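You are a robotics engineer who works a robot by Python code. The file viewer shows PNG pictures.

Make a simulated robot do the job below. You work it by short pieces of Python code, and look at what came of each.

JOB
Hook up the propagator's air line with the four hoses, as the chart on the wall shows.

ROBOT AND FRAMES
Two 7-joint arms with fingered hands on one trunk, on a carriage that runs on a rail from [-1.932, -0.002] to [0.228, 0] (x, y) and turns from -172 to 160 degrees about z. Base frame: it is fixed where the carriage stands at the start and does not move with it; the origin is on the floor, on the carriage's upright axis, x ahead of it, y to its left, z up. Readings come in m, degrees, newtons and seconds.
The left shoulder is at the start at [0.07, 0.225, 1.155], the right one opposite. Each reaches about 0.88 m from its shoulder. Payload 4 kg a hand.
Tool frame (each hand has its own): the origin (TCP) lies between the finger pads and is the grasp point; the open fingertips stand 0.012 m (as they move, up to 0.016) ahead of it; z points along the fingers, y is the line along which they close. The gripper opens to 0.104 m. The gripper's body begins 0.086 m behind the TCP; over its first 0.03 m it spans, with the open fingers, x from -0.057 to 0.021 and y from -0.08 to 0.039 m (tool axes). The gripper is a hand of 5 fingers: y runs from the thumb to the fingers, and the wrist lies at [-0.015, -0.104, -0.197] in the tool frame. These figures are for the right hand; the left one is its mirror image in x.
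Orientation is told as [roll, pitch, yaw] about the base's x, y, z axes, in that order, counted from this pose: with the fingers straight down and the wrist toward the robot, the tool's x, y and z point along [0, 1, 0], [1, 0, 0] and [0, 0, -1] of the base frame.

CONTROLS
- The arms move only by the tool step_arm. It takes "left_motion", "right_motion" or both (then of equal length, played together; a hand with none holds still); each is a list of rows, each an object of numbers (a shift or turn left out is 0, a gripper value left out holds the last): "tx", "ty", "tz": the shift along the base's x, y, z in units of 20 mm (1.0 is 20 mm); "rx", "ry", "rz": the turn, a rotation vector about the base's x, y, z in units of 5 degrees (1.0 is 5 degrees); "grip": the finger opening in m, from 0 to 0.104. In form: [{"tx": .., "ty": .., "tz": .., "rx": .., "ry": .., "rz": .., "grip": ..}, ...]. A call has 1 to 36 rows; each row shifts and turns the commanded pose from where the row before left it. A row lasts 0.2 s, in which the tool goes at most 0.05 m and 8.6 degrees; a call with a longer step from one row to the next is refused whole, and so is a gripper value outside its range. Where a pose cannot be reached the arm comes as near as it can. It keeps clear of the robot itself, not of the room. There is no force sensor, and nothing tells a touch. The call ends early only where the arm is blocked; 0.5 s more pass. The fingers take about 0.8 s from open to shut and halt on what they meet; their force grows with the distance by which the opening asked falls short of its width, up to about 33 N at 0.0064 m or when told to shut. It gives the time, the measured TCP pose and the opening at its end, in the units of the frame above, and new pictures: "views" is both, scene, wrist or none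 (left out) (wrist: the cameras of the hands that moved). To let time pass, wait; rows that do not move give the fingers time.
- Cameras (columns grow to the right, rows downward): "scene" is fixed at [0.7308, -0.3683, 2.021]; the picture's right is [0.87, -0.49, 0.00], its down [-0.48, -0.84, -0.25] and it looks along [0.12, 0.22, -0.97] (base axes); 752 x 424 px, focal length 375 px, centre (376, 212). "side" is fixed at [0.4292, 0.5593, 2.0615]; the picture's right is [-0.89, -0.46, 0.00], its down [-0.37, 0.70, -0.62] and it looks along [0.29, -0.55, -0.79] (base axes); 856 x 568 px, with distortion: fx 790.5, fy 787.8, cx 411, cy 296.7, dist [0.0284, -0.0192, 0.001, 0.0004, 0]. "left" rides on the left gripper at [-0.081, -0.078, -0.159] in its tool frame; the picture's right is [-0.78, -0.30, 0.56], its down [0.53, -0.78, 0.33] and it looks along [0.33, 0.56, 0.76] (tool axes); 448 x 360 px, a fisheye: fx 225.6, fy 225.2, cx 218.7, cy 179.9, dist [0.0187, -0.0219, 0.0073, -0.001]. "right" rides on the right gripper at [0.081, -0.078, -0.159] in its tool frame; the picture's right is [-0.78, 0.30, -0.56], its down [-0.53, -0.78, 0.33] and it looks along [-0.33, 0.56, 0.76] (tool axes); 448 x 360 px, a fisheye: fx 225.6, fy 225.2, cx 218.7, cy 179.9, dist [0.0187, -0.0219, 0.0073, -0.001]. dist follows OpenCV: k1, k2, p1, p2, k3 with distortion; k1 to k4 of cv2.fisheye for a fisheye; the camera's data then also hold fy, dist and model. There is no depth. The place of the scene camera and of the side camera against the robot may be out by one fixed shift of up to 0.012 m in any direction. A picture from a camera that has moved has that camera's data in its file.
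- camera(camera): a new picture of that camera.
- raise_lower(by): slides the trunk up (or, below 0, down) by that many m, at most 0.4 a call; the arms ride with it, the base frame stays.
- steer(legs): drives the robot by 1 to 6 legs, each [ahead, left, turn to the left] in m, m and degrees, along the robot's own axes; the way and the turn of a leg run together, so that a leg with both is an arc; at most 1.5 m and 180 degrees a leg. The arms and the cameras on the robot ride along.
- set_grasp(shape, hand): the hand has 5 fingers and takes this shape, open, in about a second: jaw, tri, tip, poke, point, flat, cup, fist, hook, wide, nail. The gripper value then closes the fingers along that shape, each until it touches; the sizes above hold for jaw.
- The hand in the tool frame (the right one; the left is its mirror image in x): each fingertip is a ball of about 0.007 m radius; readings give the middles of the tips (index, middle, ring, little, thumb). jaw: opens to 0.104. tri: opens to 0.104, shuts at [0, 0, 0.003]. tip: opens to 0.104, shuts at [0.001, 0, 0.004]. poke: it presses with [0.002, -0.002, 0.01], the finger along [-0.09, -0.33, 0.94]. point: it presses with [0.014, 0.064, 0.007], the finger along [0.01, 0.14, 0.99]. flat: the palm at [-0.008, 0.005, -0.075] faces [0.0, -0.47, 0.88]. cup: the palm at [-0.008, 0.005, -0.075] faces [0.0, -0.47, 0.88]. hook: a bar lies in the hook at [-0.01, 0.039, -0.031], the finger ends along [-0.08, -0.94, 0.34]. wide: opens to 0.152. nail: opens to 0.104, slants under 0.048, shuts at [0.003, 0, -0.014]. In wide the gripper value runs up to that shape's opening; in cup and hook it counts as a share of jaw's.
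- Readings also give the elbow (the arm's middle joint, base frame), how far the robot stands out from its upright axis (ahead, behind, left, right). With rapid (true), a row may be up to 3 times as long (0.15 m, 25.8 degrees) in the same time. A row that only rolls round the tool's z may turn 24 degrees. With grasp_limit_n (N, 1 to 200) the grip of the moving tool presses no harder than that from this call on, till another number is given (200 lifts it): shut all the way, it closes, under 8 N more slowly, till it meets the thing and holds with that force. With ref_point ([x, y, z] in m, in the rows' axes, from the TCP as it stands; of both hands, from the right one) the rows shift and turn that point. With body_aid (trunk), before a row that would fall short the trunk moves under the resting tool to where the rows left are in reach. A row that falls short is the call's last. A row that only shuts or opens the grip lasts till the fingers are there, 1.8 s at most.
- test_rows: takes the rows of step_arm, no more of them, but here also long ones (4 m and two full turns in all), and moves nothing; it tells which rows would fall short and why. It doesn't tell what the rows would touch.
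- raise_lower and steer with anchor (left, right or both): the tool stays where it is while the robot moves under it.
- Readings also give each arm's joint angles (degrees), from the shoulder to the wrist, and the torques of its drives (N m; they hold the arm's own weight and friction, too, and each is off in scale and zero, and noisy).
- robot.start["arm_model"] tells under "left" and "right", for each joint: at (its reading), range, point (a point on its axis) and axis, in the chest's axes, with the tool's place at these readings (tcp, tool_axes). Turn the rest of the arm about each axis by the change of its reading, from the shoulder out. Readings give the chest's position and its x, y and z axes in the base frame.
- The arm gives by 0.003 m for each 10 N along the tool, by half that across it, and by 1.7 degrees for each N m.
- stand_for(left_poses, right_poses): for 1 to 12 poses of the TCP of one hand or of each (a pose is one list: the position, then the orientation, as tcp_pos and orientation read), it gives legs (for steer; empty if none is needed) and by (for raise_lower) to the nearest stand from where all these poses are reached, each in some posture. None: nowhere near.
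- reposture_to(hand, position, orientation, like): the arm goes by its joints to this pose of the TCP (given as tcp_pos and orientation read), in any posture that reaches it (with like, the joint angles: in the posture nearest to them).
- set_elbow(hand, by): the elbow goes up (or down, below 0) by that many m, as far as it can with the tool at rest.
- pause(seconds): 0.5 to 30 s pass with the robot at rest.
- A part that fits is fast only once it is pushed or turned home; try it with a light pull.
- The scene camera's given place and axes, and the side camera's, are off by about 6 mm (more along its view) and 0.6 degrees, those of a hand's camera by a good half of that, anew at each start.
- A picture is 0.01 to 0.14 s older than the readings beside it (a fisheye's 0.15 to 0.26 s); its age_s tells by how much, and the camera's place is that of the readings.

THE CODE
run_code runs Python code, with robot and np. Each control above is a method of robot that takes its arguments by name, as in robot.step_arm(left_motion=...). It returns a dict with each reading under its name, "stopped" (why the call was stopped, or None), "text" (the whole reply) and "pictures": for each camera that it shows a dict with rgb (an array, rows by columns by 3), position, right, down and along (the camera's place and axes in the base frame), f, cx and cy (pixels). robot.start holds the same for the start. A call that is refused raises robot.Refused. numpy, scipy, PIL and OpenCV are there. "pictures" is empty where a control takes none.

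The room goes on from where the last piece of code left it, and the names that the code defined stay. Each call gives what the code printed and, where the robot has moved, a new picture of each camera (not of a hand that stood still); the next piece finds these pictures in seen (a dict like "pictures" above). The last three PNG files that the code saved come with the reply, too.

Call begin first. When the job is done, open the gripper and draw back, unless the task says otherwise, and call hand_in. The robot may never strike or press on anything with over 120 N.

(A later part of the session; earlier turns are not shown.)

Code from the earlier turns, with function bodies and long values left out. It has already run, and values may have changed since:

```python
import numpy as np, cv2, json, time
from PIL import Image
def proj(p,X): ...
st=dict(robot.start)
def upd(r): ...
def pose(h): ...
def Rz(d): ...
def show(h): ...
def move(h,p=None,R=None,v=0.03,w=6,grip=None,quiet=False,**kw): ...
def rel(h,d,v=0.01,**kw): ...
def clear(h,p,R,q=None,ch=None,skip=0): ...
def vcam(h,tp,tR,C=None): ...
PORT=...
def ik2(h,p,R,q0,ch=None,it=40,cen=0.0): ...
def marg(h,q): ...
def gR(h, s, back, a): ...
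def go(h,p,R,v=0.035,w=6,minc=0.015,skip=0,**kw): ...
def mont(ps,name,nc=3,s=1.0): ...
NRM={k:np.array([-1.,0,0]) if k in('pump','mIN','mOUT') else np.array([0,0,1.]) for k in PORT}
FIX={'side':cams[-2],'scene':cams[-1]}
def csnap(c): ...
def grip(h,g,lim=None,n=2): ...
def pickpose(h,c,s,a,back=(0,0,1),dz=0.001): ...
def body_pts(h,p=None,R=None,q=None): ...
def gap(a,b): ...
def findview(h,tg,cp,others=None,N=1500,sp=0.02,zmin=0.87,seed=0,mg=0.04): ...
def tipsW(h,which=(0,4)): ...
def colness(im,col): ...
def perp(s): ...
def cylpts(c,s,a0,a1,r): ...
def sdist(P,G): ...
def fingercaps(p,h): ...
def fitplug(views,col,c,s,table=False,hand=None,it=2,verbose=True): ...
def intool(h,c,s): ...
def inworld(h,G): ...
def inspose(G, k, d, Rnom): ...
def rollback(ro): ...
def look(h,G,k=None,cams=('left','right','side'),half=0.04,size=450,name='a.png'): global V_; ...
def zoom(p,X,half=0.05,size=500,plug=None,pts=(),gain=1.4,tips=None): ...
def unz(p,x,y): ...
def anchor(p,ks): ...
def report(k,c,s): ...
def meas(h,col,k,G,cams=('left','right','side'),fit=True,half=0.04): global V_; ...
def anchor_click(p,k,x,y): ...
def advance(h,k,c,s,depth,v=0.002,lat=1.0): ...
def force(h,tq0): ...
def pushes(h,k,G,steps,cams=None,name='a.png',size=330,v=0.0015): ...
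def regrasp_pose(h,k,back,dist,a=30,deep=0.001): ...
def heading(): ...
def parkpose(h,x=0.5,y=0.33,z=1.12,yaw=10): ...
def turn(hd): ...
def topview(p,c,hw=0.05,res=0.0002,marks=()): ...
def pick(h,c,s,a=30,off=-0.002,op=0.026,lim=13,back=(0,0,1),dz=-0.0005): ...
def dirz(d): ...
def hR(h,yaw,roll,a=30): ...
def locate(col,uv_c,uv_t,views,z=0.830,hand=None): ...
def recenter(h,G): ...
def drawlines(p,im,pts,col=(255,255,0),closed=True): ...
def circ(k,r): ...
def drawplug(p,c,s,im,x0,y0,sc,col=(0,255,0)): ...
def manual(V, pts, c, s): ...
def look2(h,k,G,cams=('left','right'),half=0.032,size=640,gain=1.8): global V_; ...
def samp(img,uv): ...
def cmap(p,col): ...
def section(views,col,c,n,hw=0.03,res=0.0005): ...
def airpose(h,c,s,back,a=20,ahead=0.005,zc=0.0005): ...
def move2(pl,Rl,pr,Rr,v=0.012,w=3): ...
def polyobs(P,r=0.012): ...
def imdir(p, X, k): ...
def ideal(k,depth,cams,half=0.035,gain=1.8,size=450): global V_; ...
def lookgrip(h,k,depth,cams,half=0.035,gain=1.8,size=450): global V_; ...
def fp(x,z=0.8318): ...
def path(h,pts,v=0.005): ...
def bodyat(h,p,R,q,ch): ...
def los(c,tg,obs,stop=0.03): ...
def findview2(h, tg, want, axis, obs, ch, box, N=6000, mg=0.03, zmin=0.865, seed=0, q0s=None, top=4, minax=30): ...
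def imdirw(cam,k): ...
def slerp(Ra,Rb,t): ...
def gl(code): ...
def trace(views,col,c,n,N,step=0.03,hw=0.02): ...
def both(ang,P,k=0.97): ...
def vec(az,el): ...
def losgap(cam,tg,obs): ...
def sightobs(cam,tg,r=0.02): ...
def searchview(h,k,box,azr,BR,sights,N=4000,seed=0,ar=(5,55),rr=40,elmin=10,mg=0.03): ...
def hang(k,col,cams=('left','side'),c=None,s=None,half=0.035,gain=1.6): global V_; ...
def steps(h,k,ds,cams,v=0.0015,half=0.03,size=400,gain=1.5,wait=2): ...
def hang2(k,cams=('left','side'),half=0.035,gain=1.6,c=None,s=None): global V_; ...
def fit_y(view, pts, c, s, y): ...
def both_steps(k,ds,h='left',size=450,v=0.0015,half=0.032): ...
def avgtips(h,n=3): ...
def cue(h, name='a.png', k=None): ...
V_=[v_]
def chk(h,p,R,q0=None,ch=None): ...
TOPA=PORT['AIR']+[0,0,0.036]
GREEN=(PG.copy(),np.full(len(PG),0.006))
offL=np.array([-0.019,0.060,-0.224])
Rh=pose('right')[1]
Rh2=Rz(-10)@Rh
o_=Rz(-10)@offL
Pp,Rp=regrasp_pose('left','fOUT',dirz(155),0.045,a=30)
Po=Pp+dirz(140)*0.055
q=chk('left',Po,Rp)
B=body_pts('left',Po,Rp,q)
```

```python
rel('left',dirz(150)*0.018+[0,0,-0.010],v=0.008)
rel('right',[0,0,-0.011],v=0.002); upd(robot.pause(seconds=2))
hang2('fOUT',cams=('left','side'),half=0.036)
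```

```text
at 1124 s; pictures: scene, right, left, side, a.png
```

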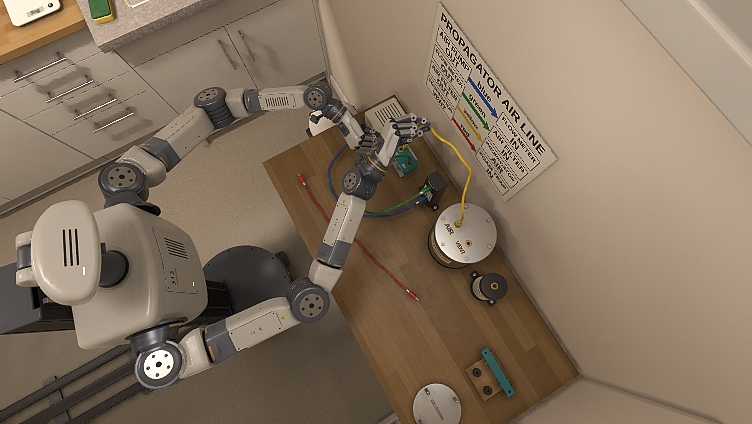

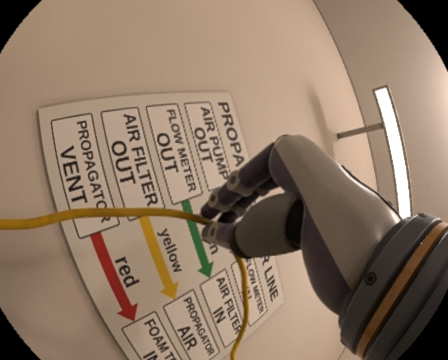

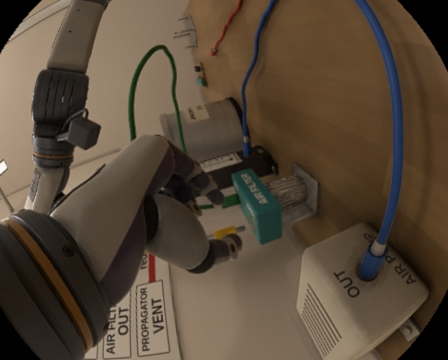

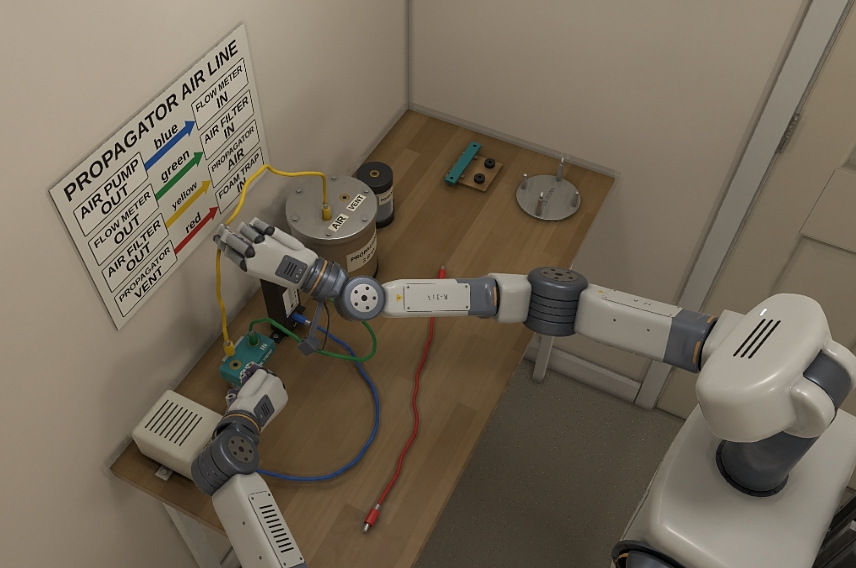

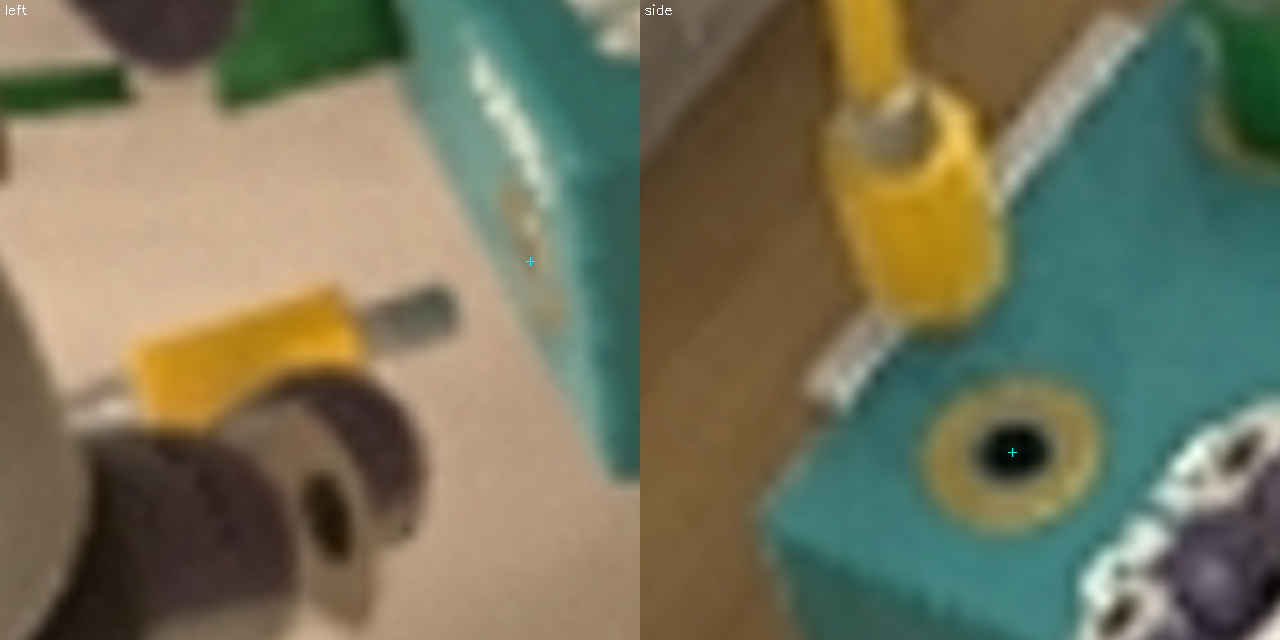

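```python
anchor_click(V_[0],'fOUT',533,258)
c,s=manual(V_,[(0,455,306,0.0255),(0,352,337,0.013),(0,149,404,-0.013),(1,900-640,137,-0.013),(1,933-640,283,0.013)],PORT['fOUT']+[0,0,0.035],np.array([0,0,-1.]))
report('fOUT',c,s)
c2,s2=fitplug(V_,'yellow',c,s,hand='left'); report('fOUT',c2,s2)
m=PORT['fOUT']+[0,0,0.025]
mont([zoom(p,m,0.036,500,(c,s),[PORT['fOUT']]) for p in V_]+[zoom(p,m,0.036,500,(c2,s2),[PORT['fOUT']]) for p in V_],'a.png',4)
```

```text
manual [1.0531 0.0178 0.9469] [-0.0325  0.0491 -0.9983] tip [1.0523 0.0191 0.9215] res 0.65
tip rel port mm [ 8.2 -4.5  9.1] depth -9.1 angle 3.4 s [-0.0325  0.0491 -0.9983]
plug yellow [1.0556 0.0167 0.945 ] [ 0.1182 -0.1571 -0.9805] tip [1.0586 0.0127 0.92  ]
tip rel port mm [ 14.6 -11.    7.6] depth -7.6 angle 11.3 s [ 0.1182 -0.1571 -0.9805]
at 1124 s; pictures: a.png
```

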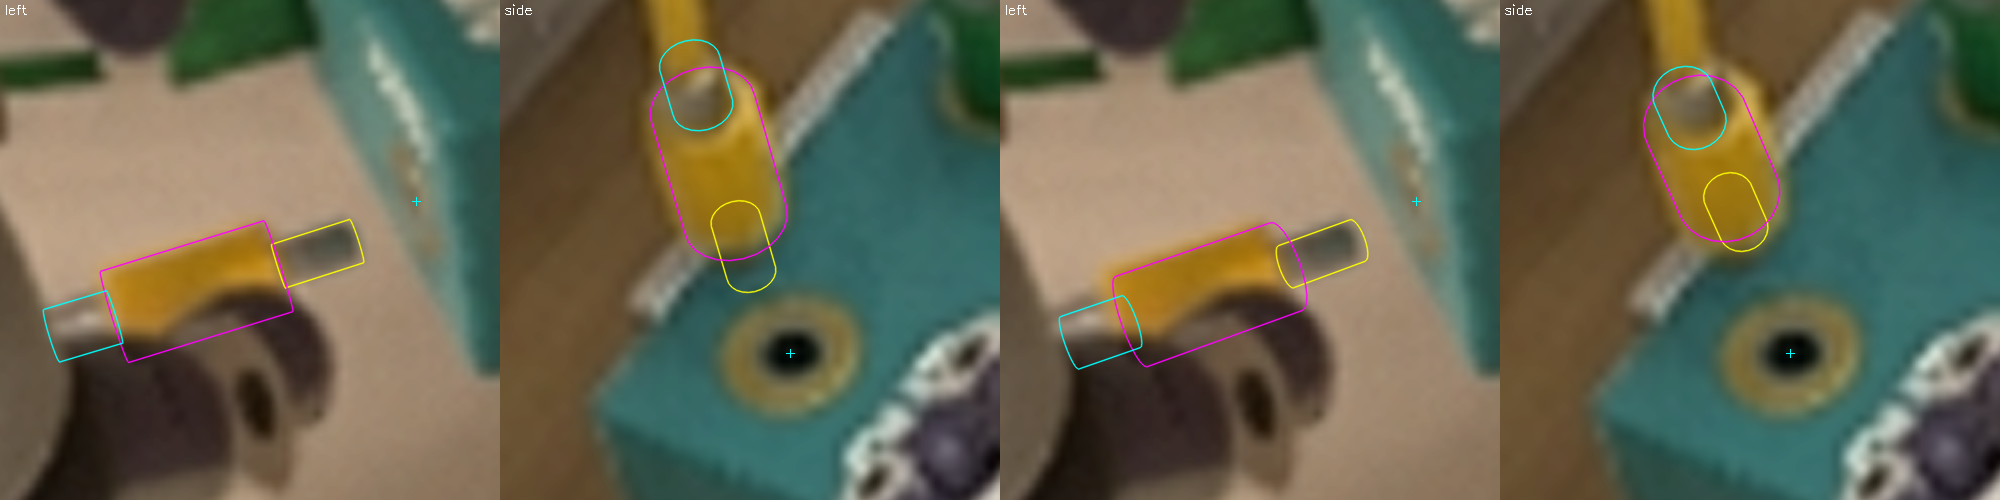

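```python
grip('left',0.05)
rel('right',[-0.0087,0.0052,-0.004],v=0.001); upd(robot.pause(seconds=3))
hang2('fOUT',cams=('left','side'),half=0.032,c=PORT['fOUT']+[0,0,0.0305],s=np.array([0,0,-1.]))
a=np.array(Image.open('a.png')); m=PORT['fOUT']+[0,0,0.025]
mont([a,np.hstack([zoom(p,m,0.032,640,None,[],gain=1.6) for p in V_])],'a.png',1)
```

```text
left opening 0.0483 tips [-0.0001, 0.031, 0.0038] [0.0091, -0.0041, -0.0472] [-0.0005, -0.0328, 0.0033]
at 1131 s; pictures: scene, right, left, side, a.png
```

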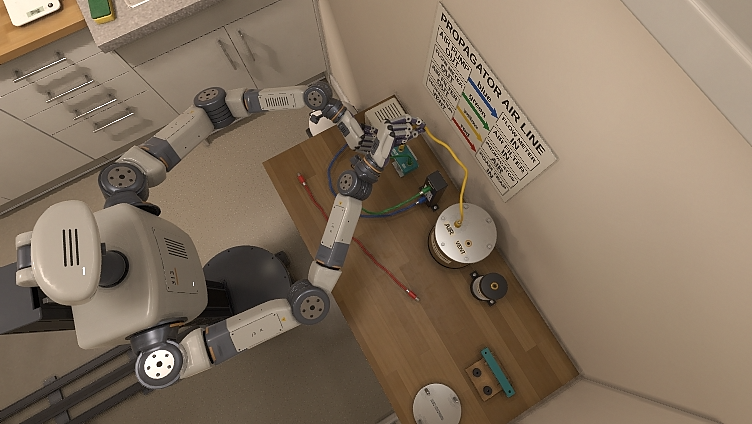

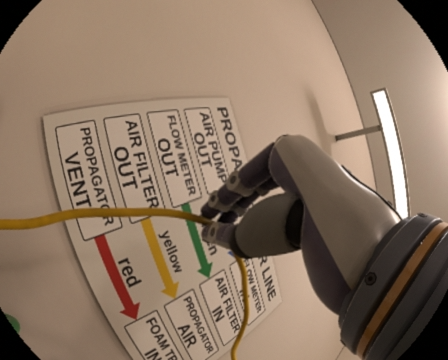

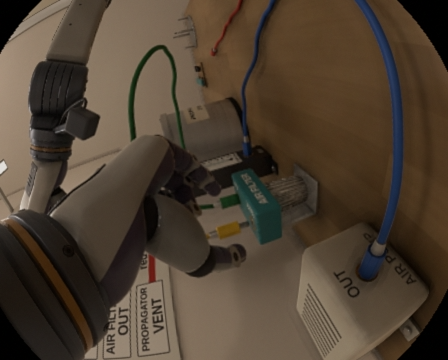

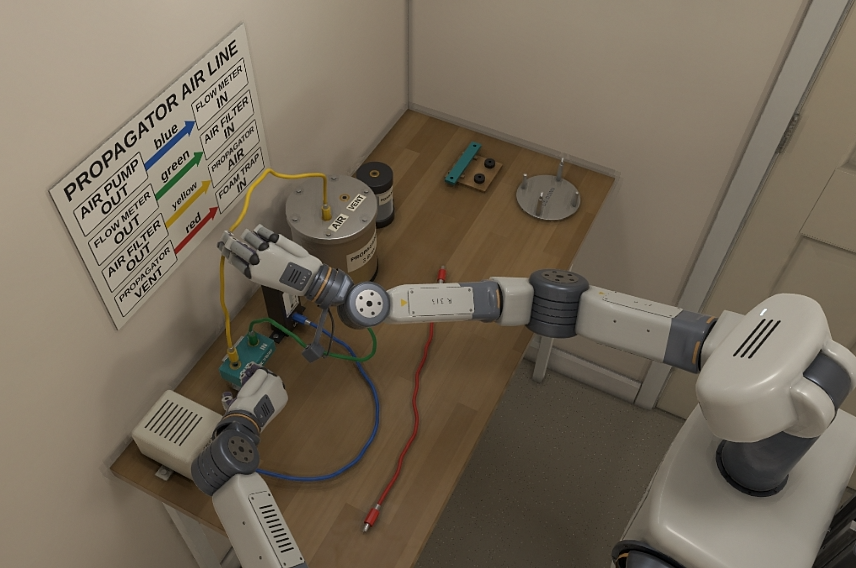

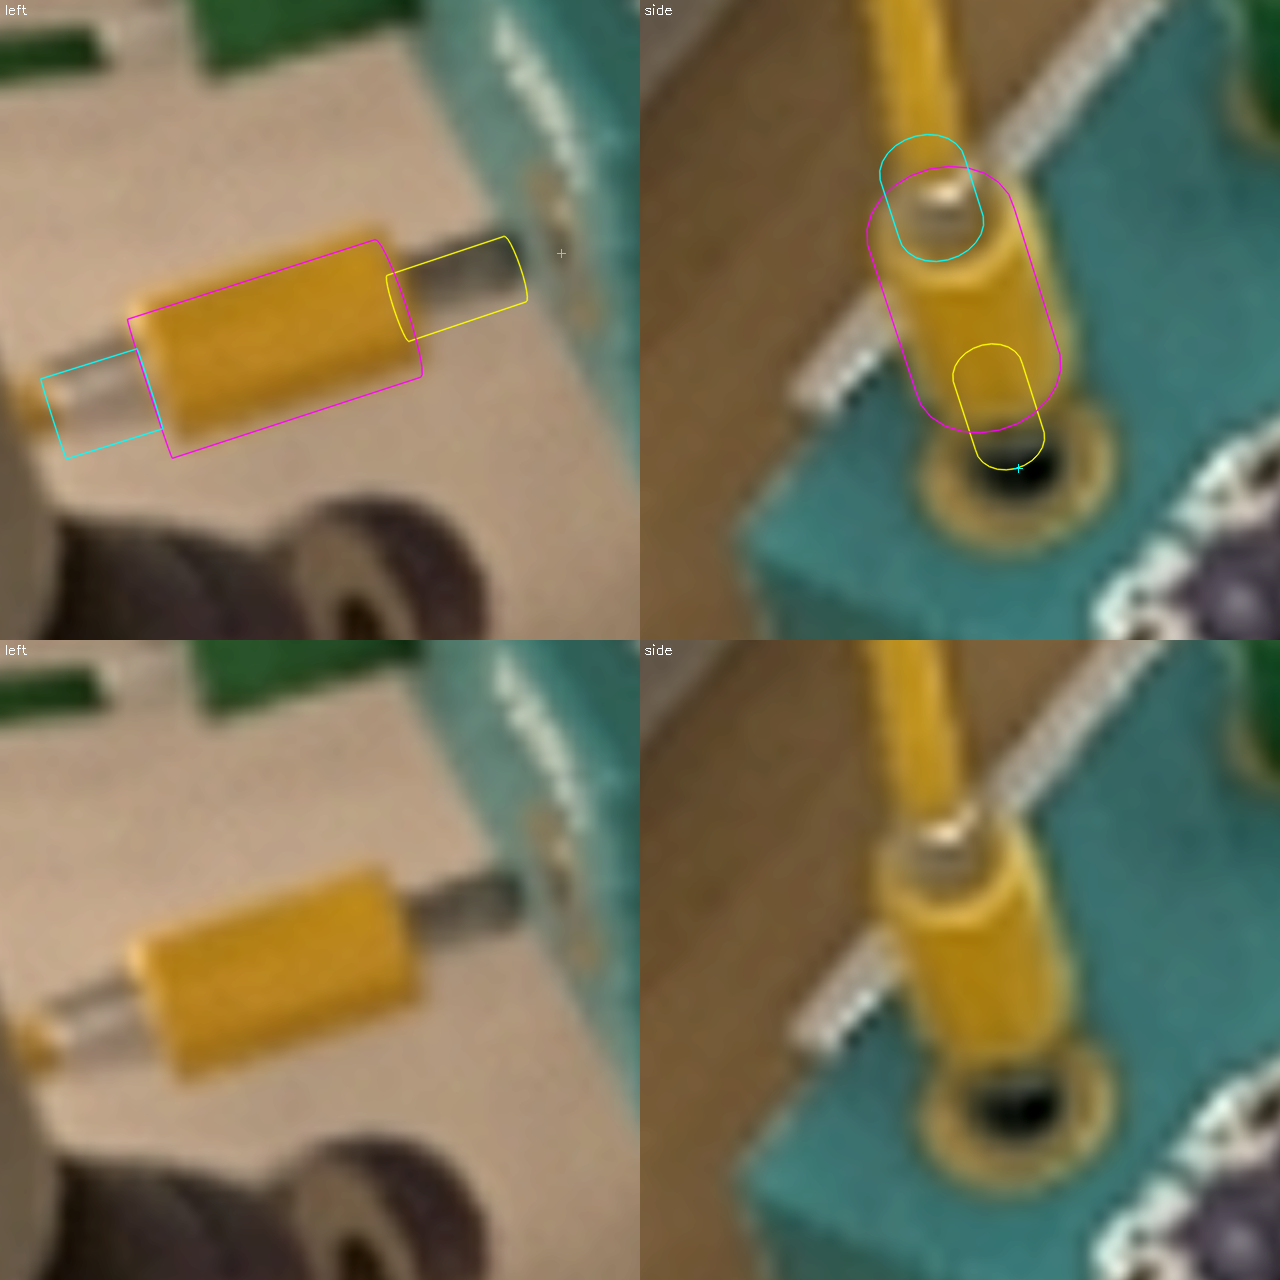

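```python
steps('right','fOUT',[np.array([0.0006,0.0004,-0.002]),np.array([0,0,-0.003]),np.array([0,0,-0.003]),np.array([0,0,-0.003])],['left','side'],v=0.0007,half=0.03,size=450,wait=5)
```

```text
right [ 1.046  -0.0352  1.1571] [-90.4, -49.6, 77.8] open 0.0 q [73.2, -0.6, -62.5, 56.1, -65.5, -29.6, 69.5] elb [0.5868, -0.2609, 1.0308] chest [0.2233, 0.001, 1.1202]
at 1141 s; pictures: scene, right, side, a.png
```

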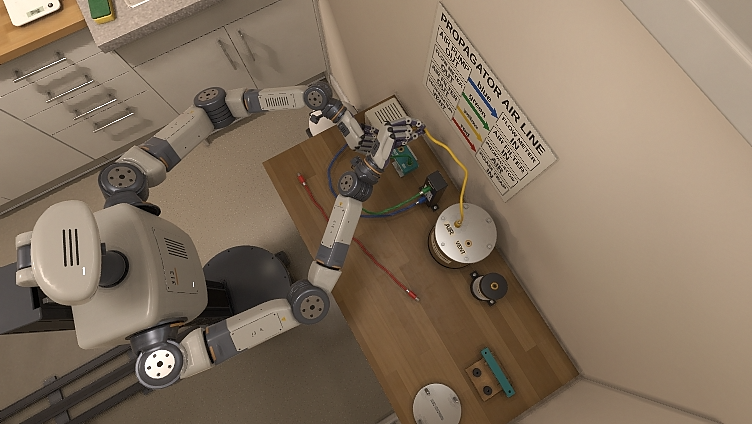

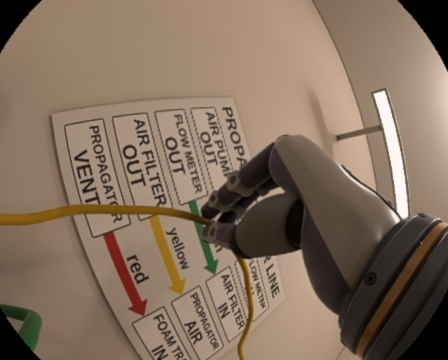

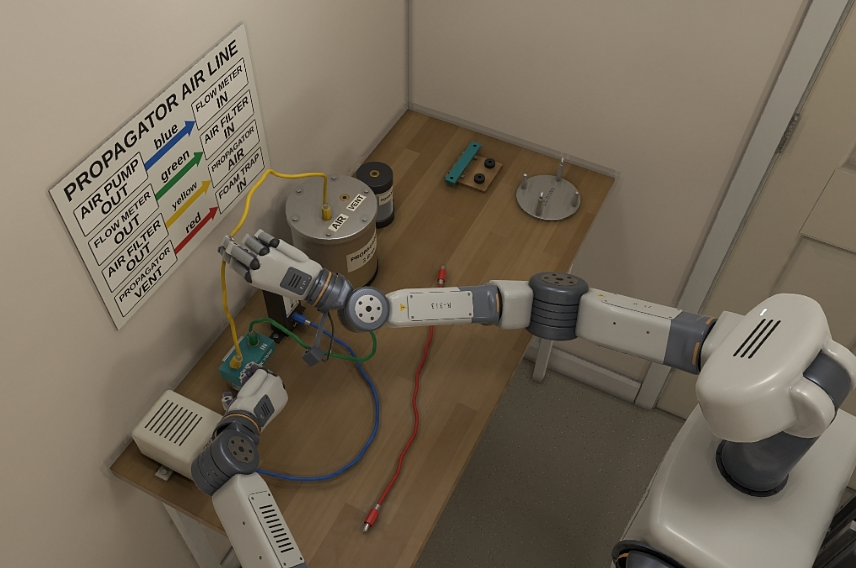

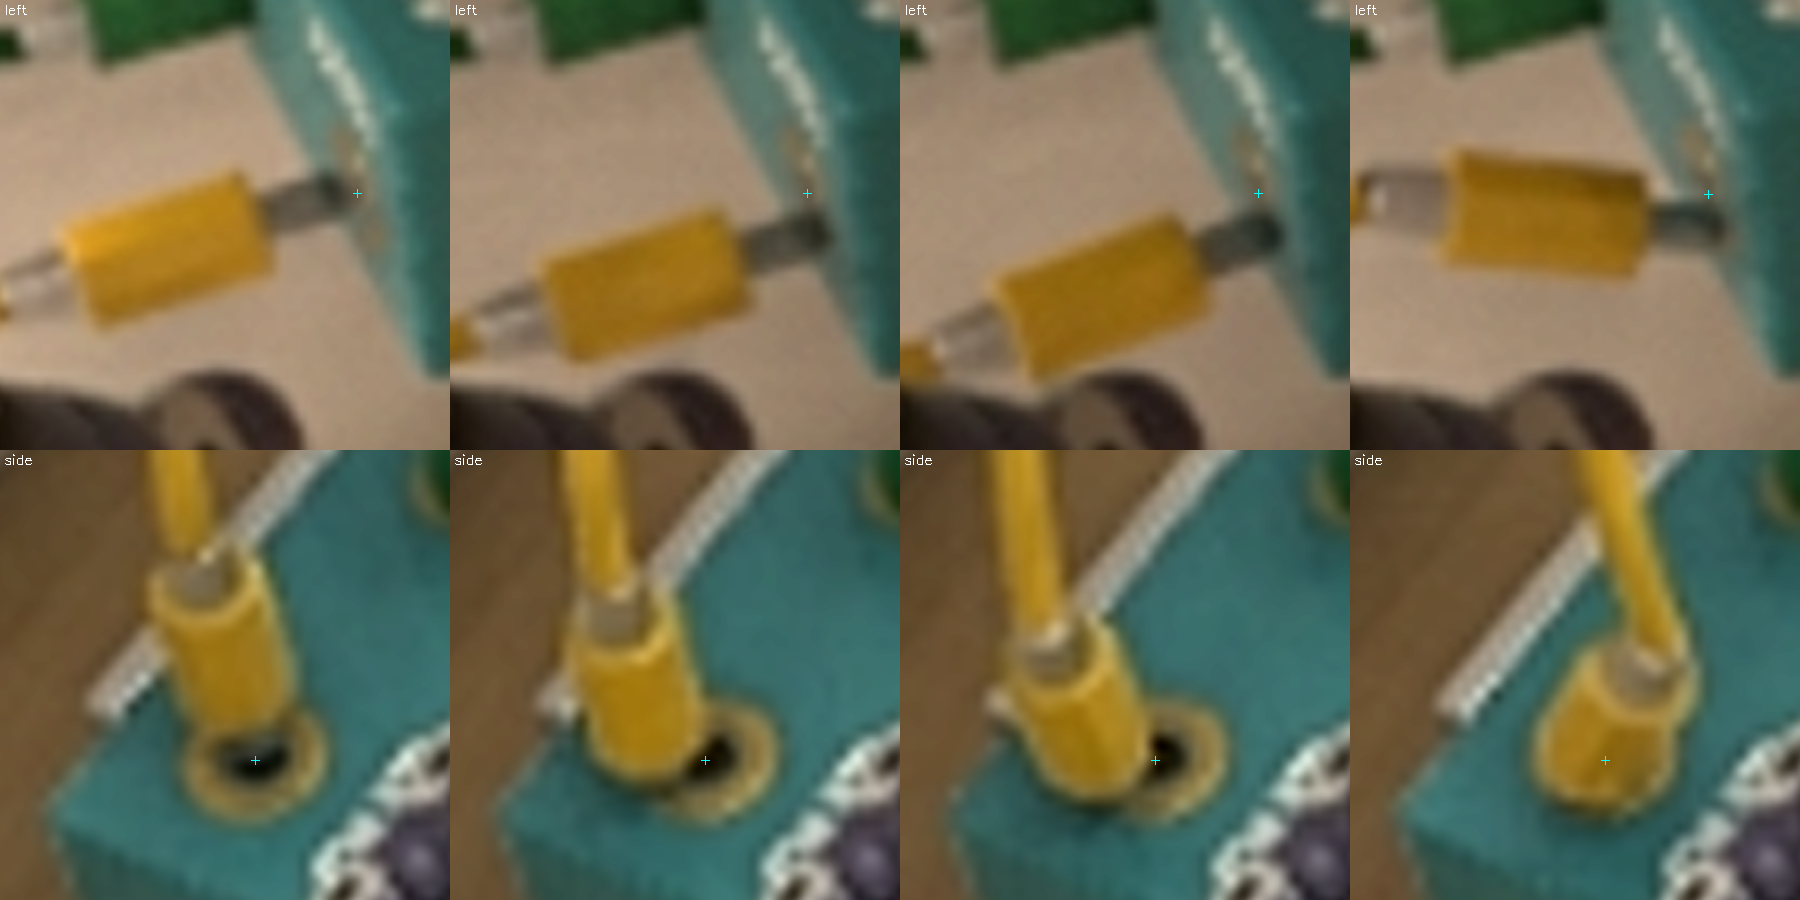

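```python
def plugpx(p,k,col='yellow',dz=0.03,half=0.03):
    # lateral place (mm) of the coloured blob against the port axis, and its height, in one view
    X0=PORT[k]+[0,0,dz]; d=X0-p['position']; e=np.cross(d,[0,0,1.]); e/=np.linalg.norm(e)
    A,B=np.meshgrid(np.arange(-0.018,0.018,0.0004),np.arange(-0.006,0.006,0.0004)); X=X0+A[...,None]*e+B[...,None]*np.array([0,0,1.])
    w=samp(cmap(p,col),proj(p,X.reshape(-1,3)).reshape(A.shape+(2,))); w=np.clip(w-0.4*w.max(),0,None)
    return float((A*w).sum()/w.sum()*1000),e
rel('right',[0,0,0.013],v=0.002)
import time
for i in range(10):
    p=csnap('left'); a,e=plugpx(p,'fOUT',dz=0.032); print(i,round(a,1),end=' | ')
print(e)
for j in range(3):
    upd(robot.pause(seconds=0.7)); p=csnap('left'); print(round(plugpx(p,'fOUT',dz=0.032)[0],1),end=' ')
hang2('fOUT',cams=('left','side'),half=0.032,c=PORT['fOUT']+[0,0,0.0325],s=np.array([0,0,-1.])); show('right')
```

```text
0 5.1 | 1 -3.8 | 2 0.3 | 3 4.2 | 4 -1.0 | 5 1.7 | 6 2.9 | 7 -0.3 | 8 1.3 | 9 1.2 | [-0.7152 -0.6989  0.    ]
0.8 1.0 1.1 right [ 1.0461 -0.0355  1.1706] [-90.4, -49.6, 77.8] open 0.0 q [74.3, -0.8, -61.7, 56.2, -63.1, -28.9, 67.0] elb [0.5894, -0.2596, 1.0339] chest [0.2233, 0.001, 1.1202]
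at 1150 s; pictures: scene, right, side, a.png
```

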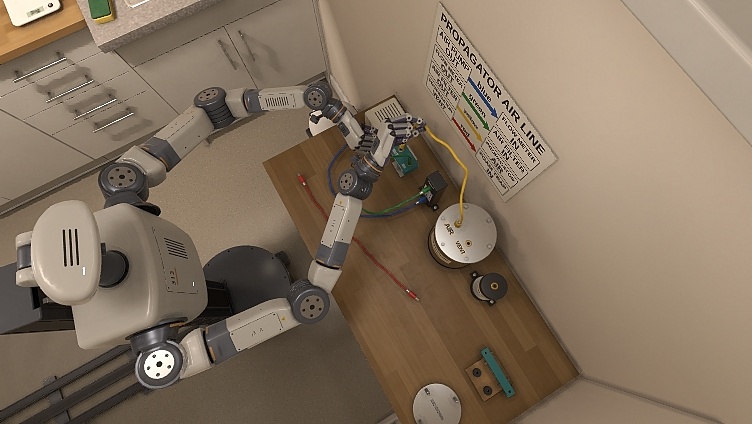

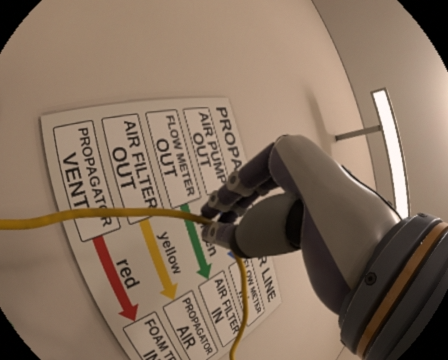

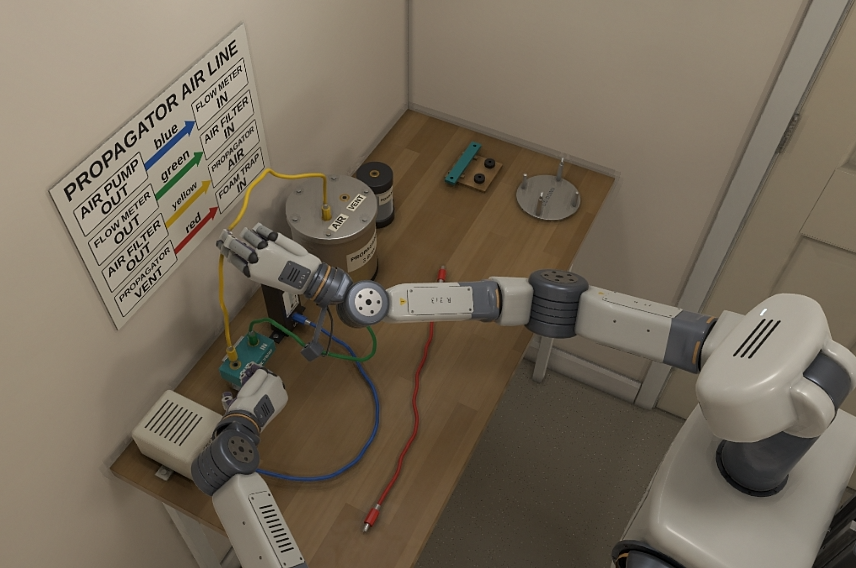

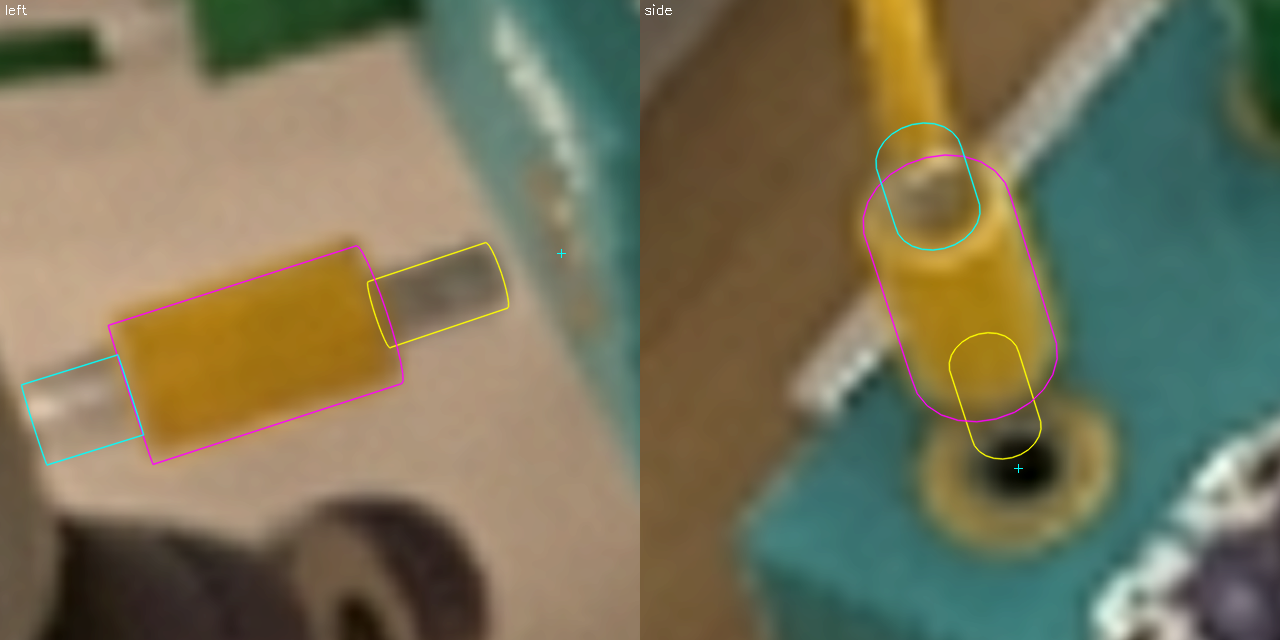

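```python
def tsteps(k,ds,cams,half=0.03,size=450,gain=1.5,wait=2.0,col='yellow'):
    ims=[[] for _ in cams]
    for d in ds:
        upd(robot.raise_lower(by=d)); 
        if wait: upd(robot.pause(seconds=wait))
        for j,cm in enumerate(cams):
            p=csnap(cm); ims[j].append(zoom(p,PORT[k]+NRM[k]*0.018,half,size,None,[PORT[k]],gain=gain))
        print(d,st['chest position'][2],st['right_tcp_pos'],st['left_tcp_pos'])
    mont(sum(ims,[]),'a.png',len(ds))
tsteps('fOUT',[-0.005,-0.004,-0.003],['left','side'])
```

```text
-0.005 1.1145 [1.0453, -0.0345, 1.1663] [0.9839, 0.0672, 0.9435]
-0.004 1.1086 [1.0474, -0.0359, 1.1616] [0.9849, 0.0674, 0.9396]
-0.003 1.1053 [1.0458, -0.0346, 1.1591] [0.9839, 0.0682, 0.9369]
at 1159 s; pictures: scene, right, left, side, a.png
```

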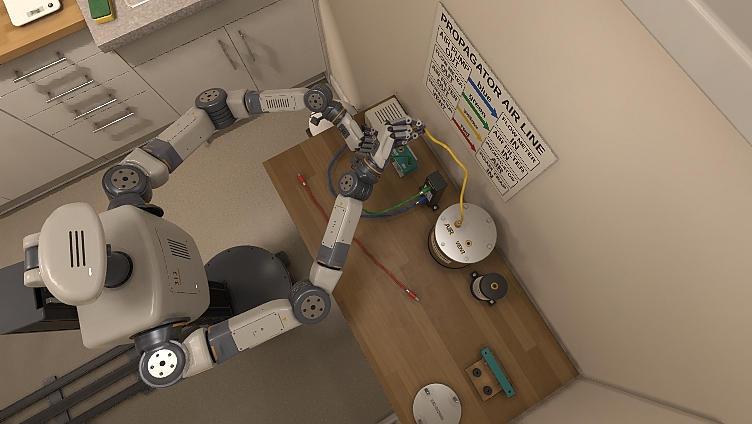

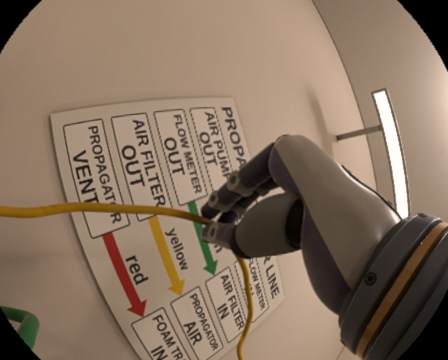

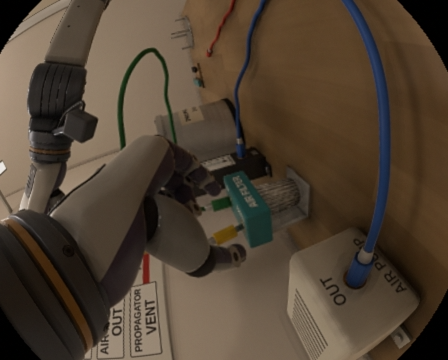

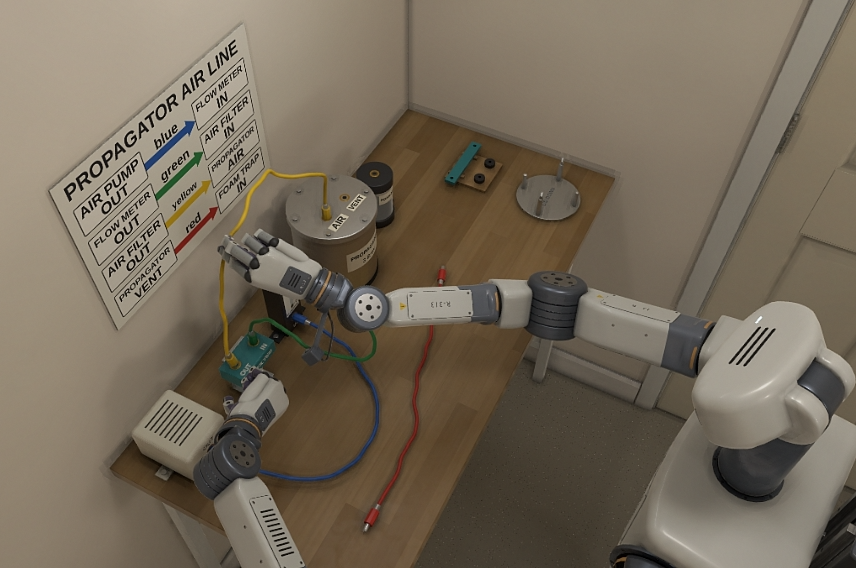

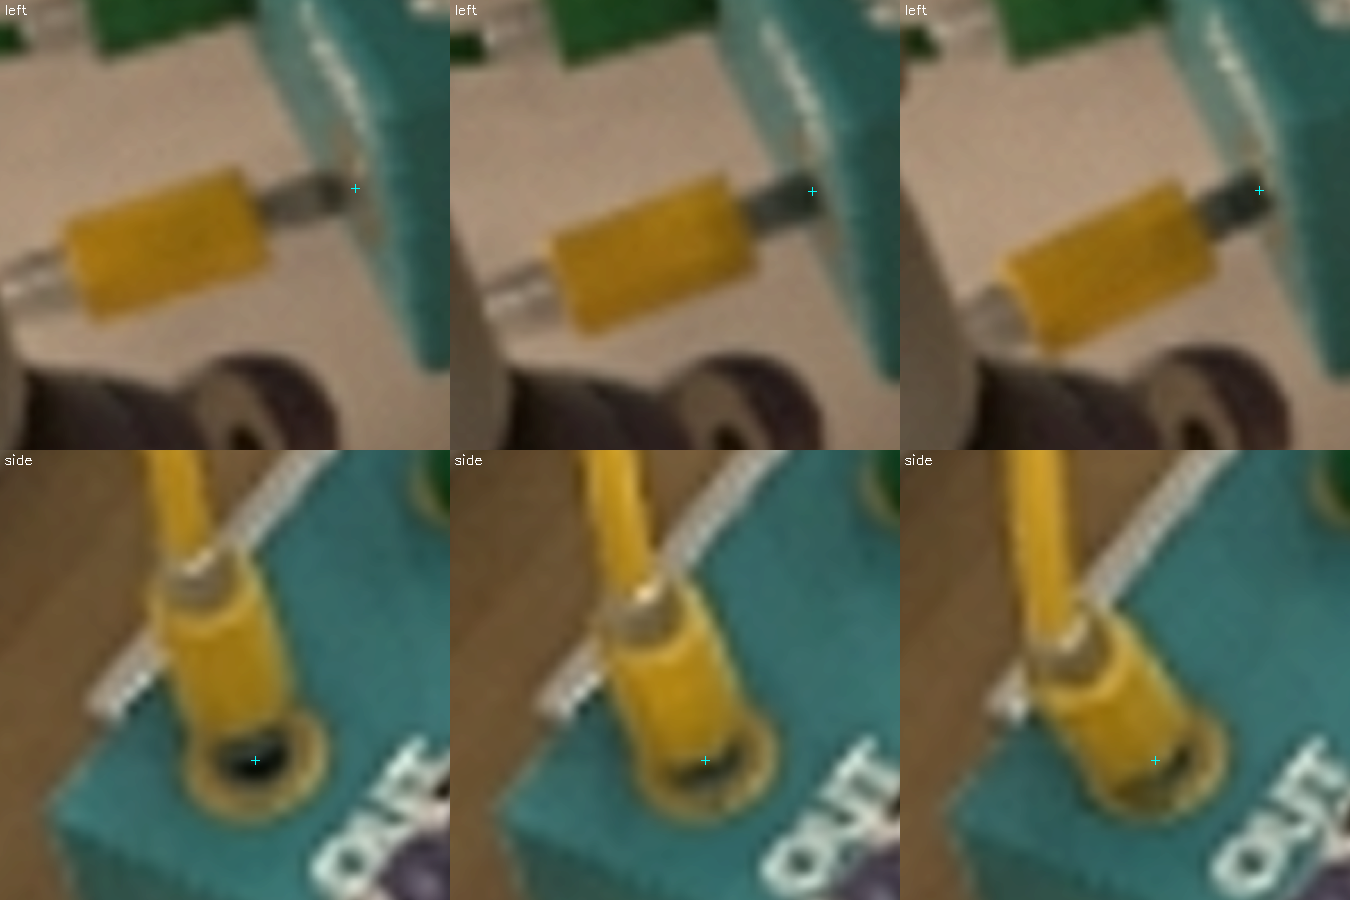

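```python
upd(robot.raise_lower(by=0.008)); upd(robot.pause(seconds=4))
tsteps('fOUT',[-0.001]*5,['left','side'],size=380,wait=3,half=0.026)
```

```text
-0.001 1.1122 [1.0463, -0.0349, 1.1657] [0.9834, 0.068, 0.9434]
-0.001 1.1122 [1.0454, -0.0345, 1.1644] [0.9825, 0.0676, 0.9427]
-0.001 1.1122 [1.0456, -0.0339, 1.1634] [0.9848, 0.0668, 0.9408]
-0.001 1.1122 [1.0464, -0.035, 1.1618] [0.984, 0.0686, 0.9407]
-0.001 1.1086 [1.0462, -0.0343, 1.1608] [0.9834, 0.068, 0.94]
at 1184 s; pictures: scene, right, side, a.png
```

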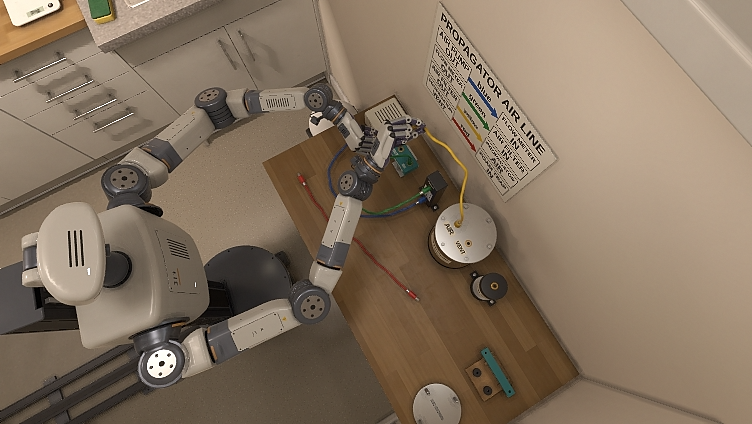

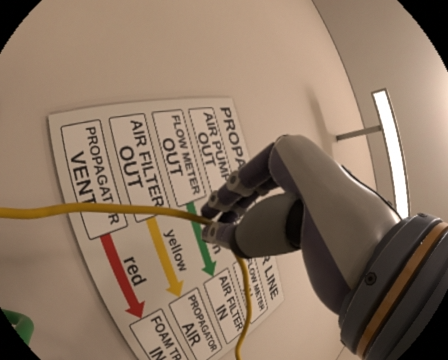

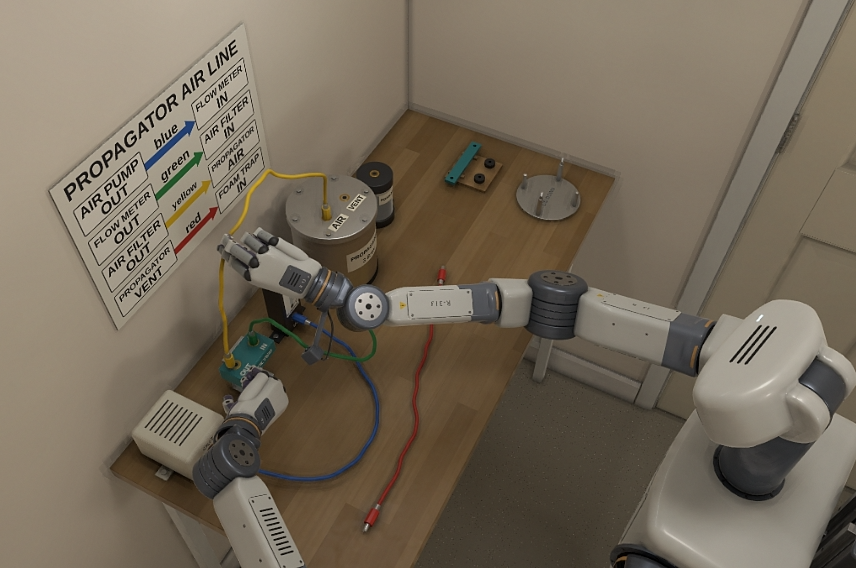

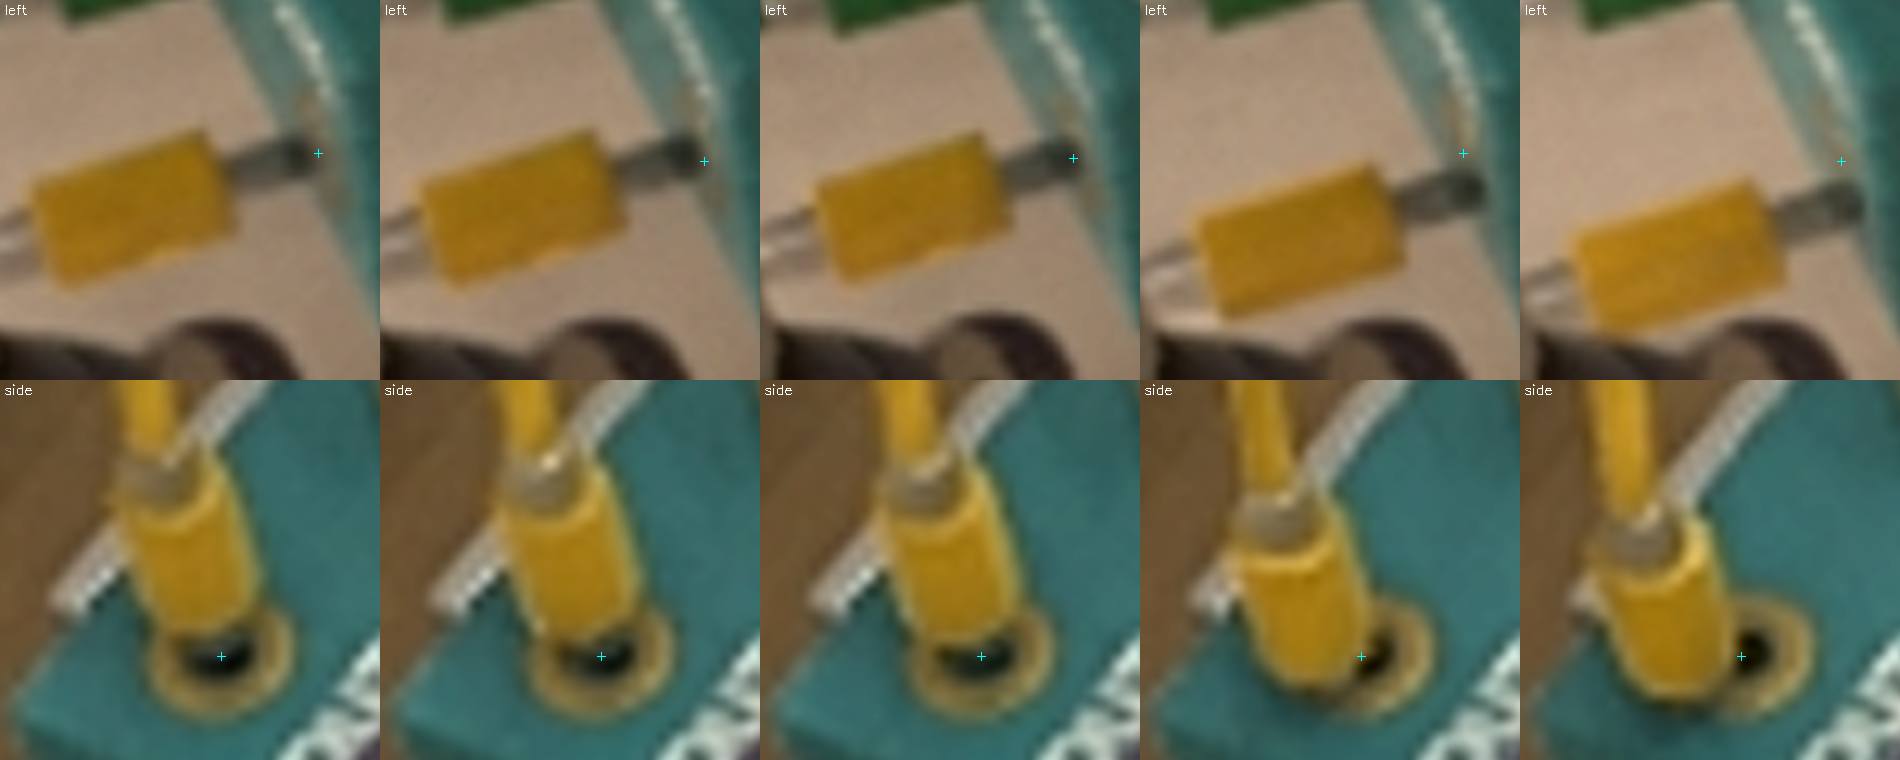

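```python
upd(robot.raise_lower(by=0.010)); upd(robot.pause(seconds=3)); show('right')
hang2('fOUT',cams=('left','side'),half=0.032,c=PORT['fOUT']+[0,0,0.0325],s=np.array([0,0,-1.]))
a=np.array(Image.open('a.png'))
cP=PORT['fOUT']+[0,0,0.0325]; bk=dirz(155)
Tt=cP+[0,0,0.004]-bk*0.0005
Rp=gR('left',[0,0,-1],bk,30); Pp=Tt-Rp@np.array([0,0,0.003])
grip('left',0.034)
move('left',Pp+bk*0.03,Rp,v=0.008,quiet=True); move('left',Pp,Rp,v=0.004,quiet=True)
M=avgtips('left'); print('tips err',np.round((M-Tt)*1000,1)); rel('left',Tt-M,v=0.002); M=avgtips('left'); print('tips err',np.round((M-Tt)*1000,1)); show('left'); show('right')
upd(robot.pause(seconds=2))
v_,im=cue('left',k='fOUT'); p=csnap('side')
mont([a,np.hstack([im,zoom(p,cP,0.04,640,(cP,np.array([0,0,-1.])),tipsW('left'),gain=1.6)])],'a.png',1)
```

```text
right [ 1.0453 -0.0347  1.1715] [-90.4, -49.6, 77.8] open 0.0 q [75.4, -0.4, -63.6, 56.3, -61.4, -29.8, 67.4] elb [0.5872, -0.2638, 1.0423] chest [0.2242, 0.0001, 1.1184]
left opening 0.0355 tips [0.0002, 0.0237, 0.0039] [0.0091, -0.0041, -0.0472] [0.0006, -0.0252, 0.0028]
tips err [1.1 1.1 1.2]
tips err [-0.8 -0.  -1.1]
left [1.04   0.0246 0.9495] [60.1, 0.0, -114.6] open 0.0353 q [70.1, 27.3, -53.8, 51.5, 109.6, -51.0, -126.9] elb [0.6397, 0.3061, 1.0202] chest [0.2242, 0.0001, 1.1184]
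right [ 1.0453 -0.0347  1.1715] [-90.4, -49.6, 77.8] open 0.0 q [75.4, -0.4, -63.6, 56.3, -61.4, -29.8, 67.4] elb [0.5872, -0.2638, 1.0423] chest [0.2242, 0.0001, 1.1184]
at 1199 s; pictures: scene, right, left, side, a.png
```

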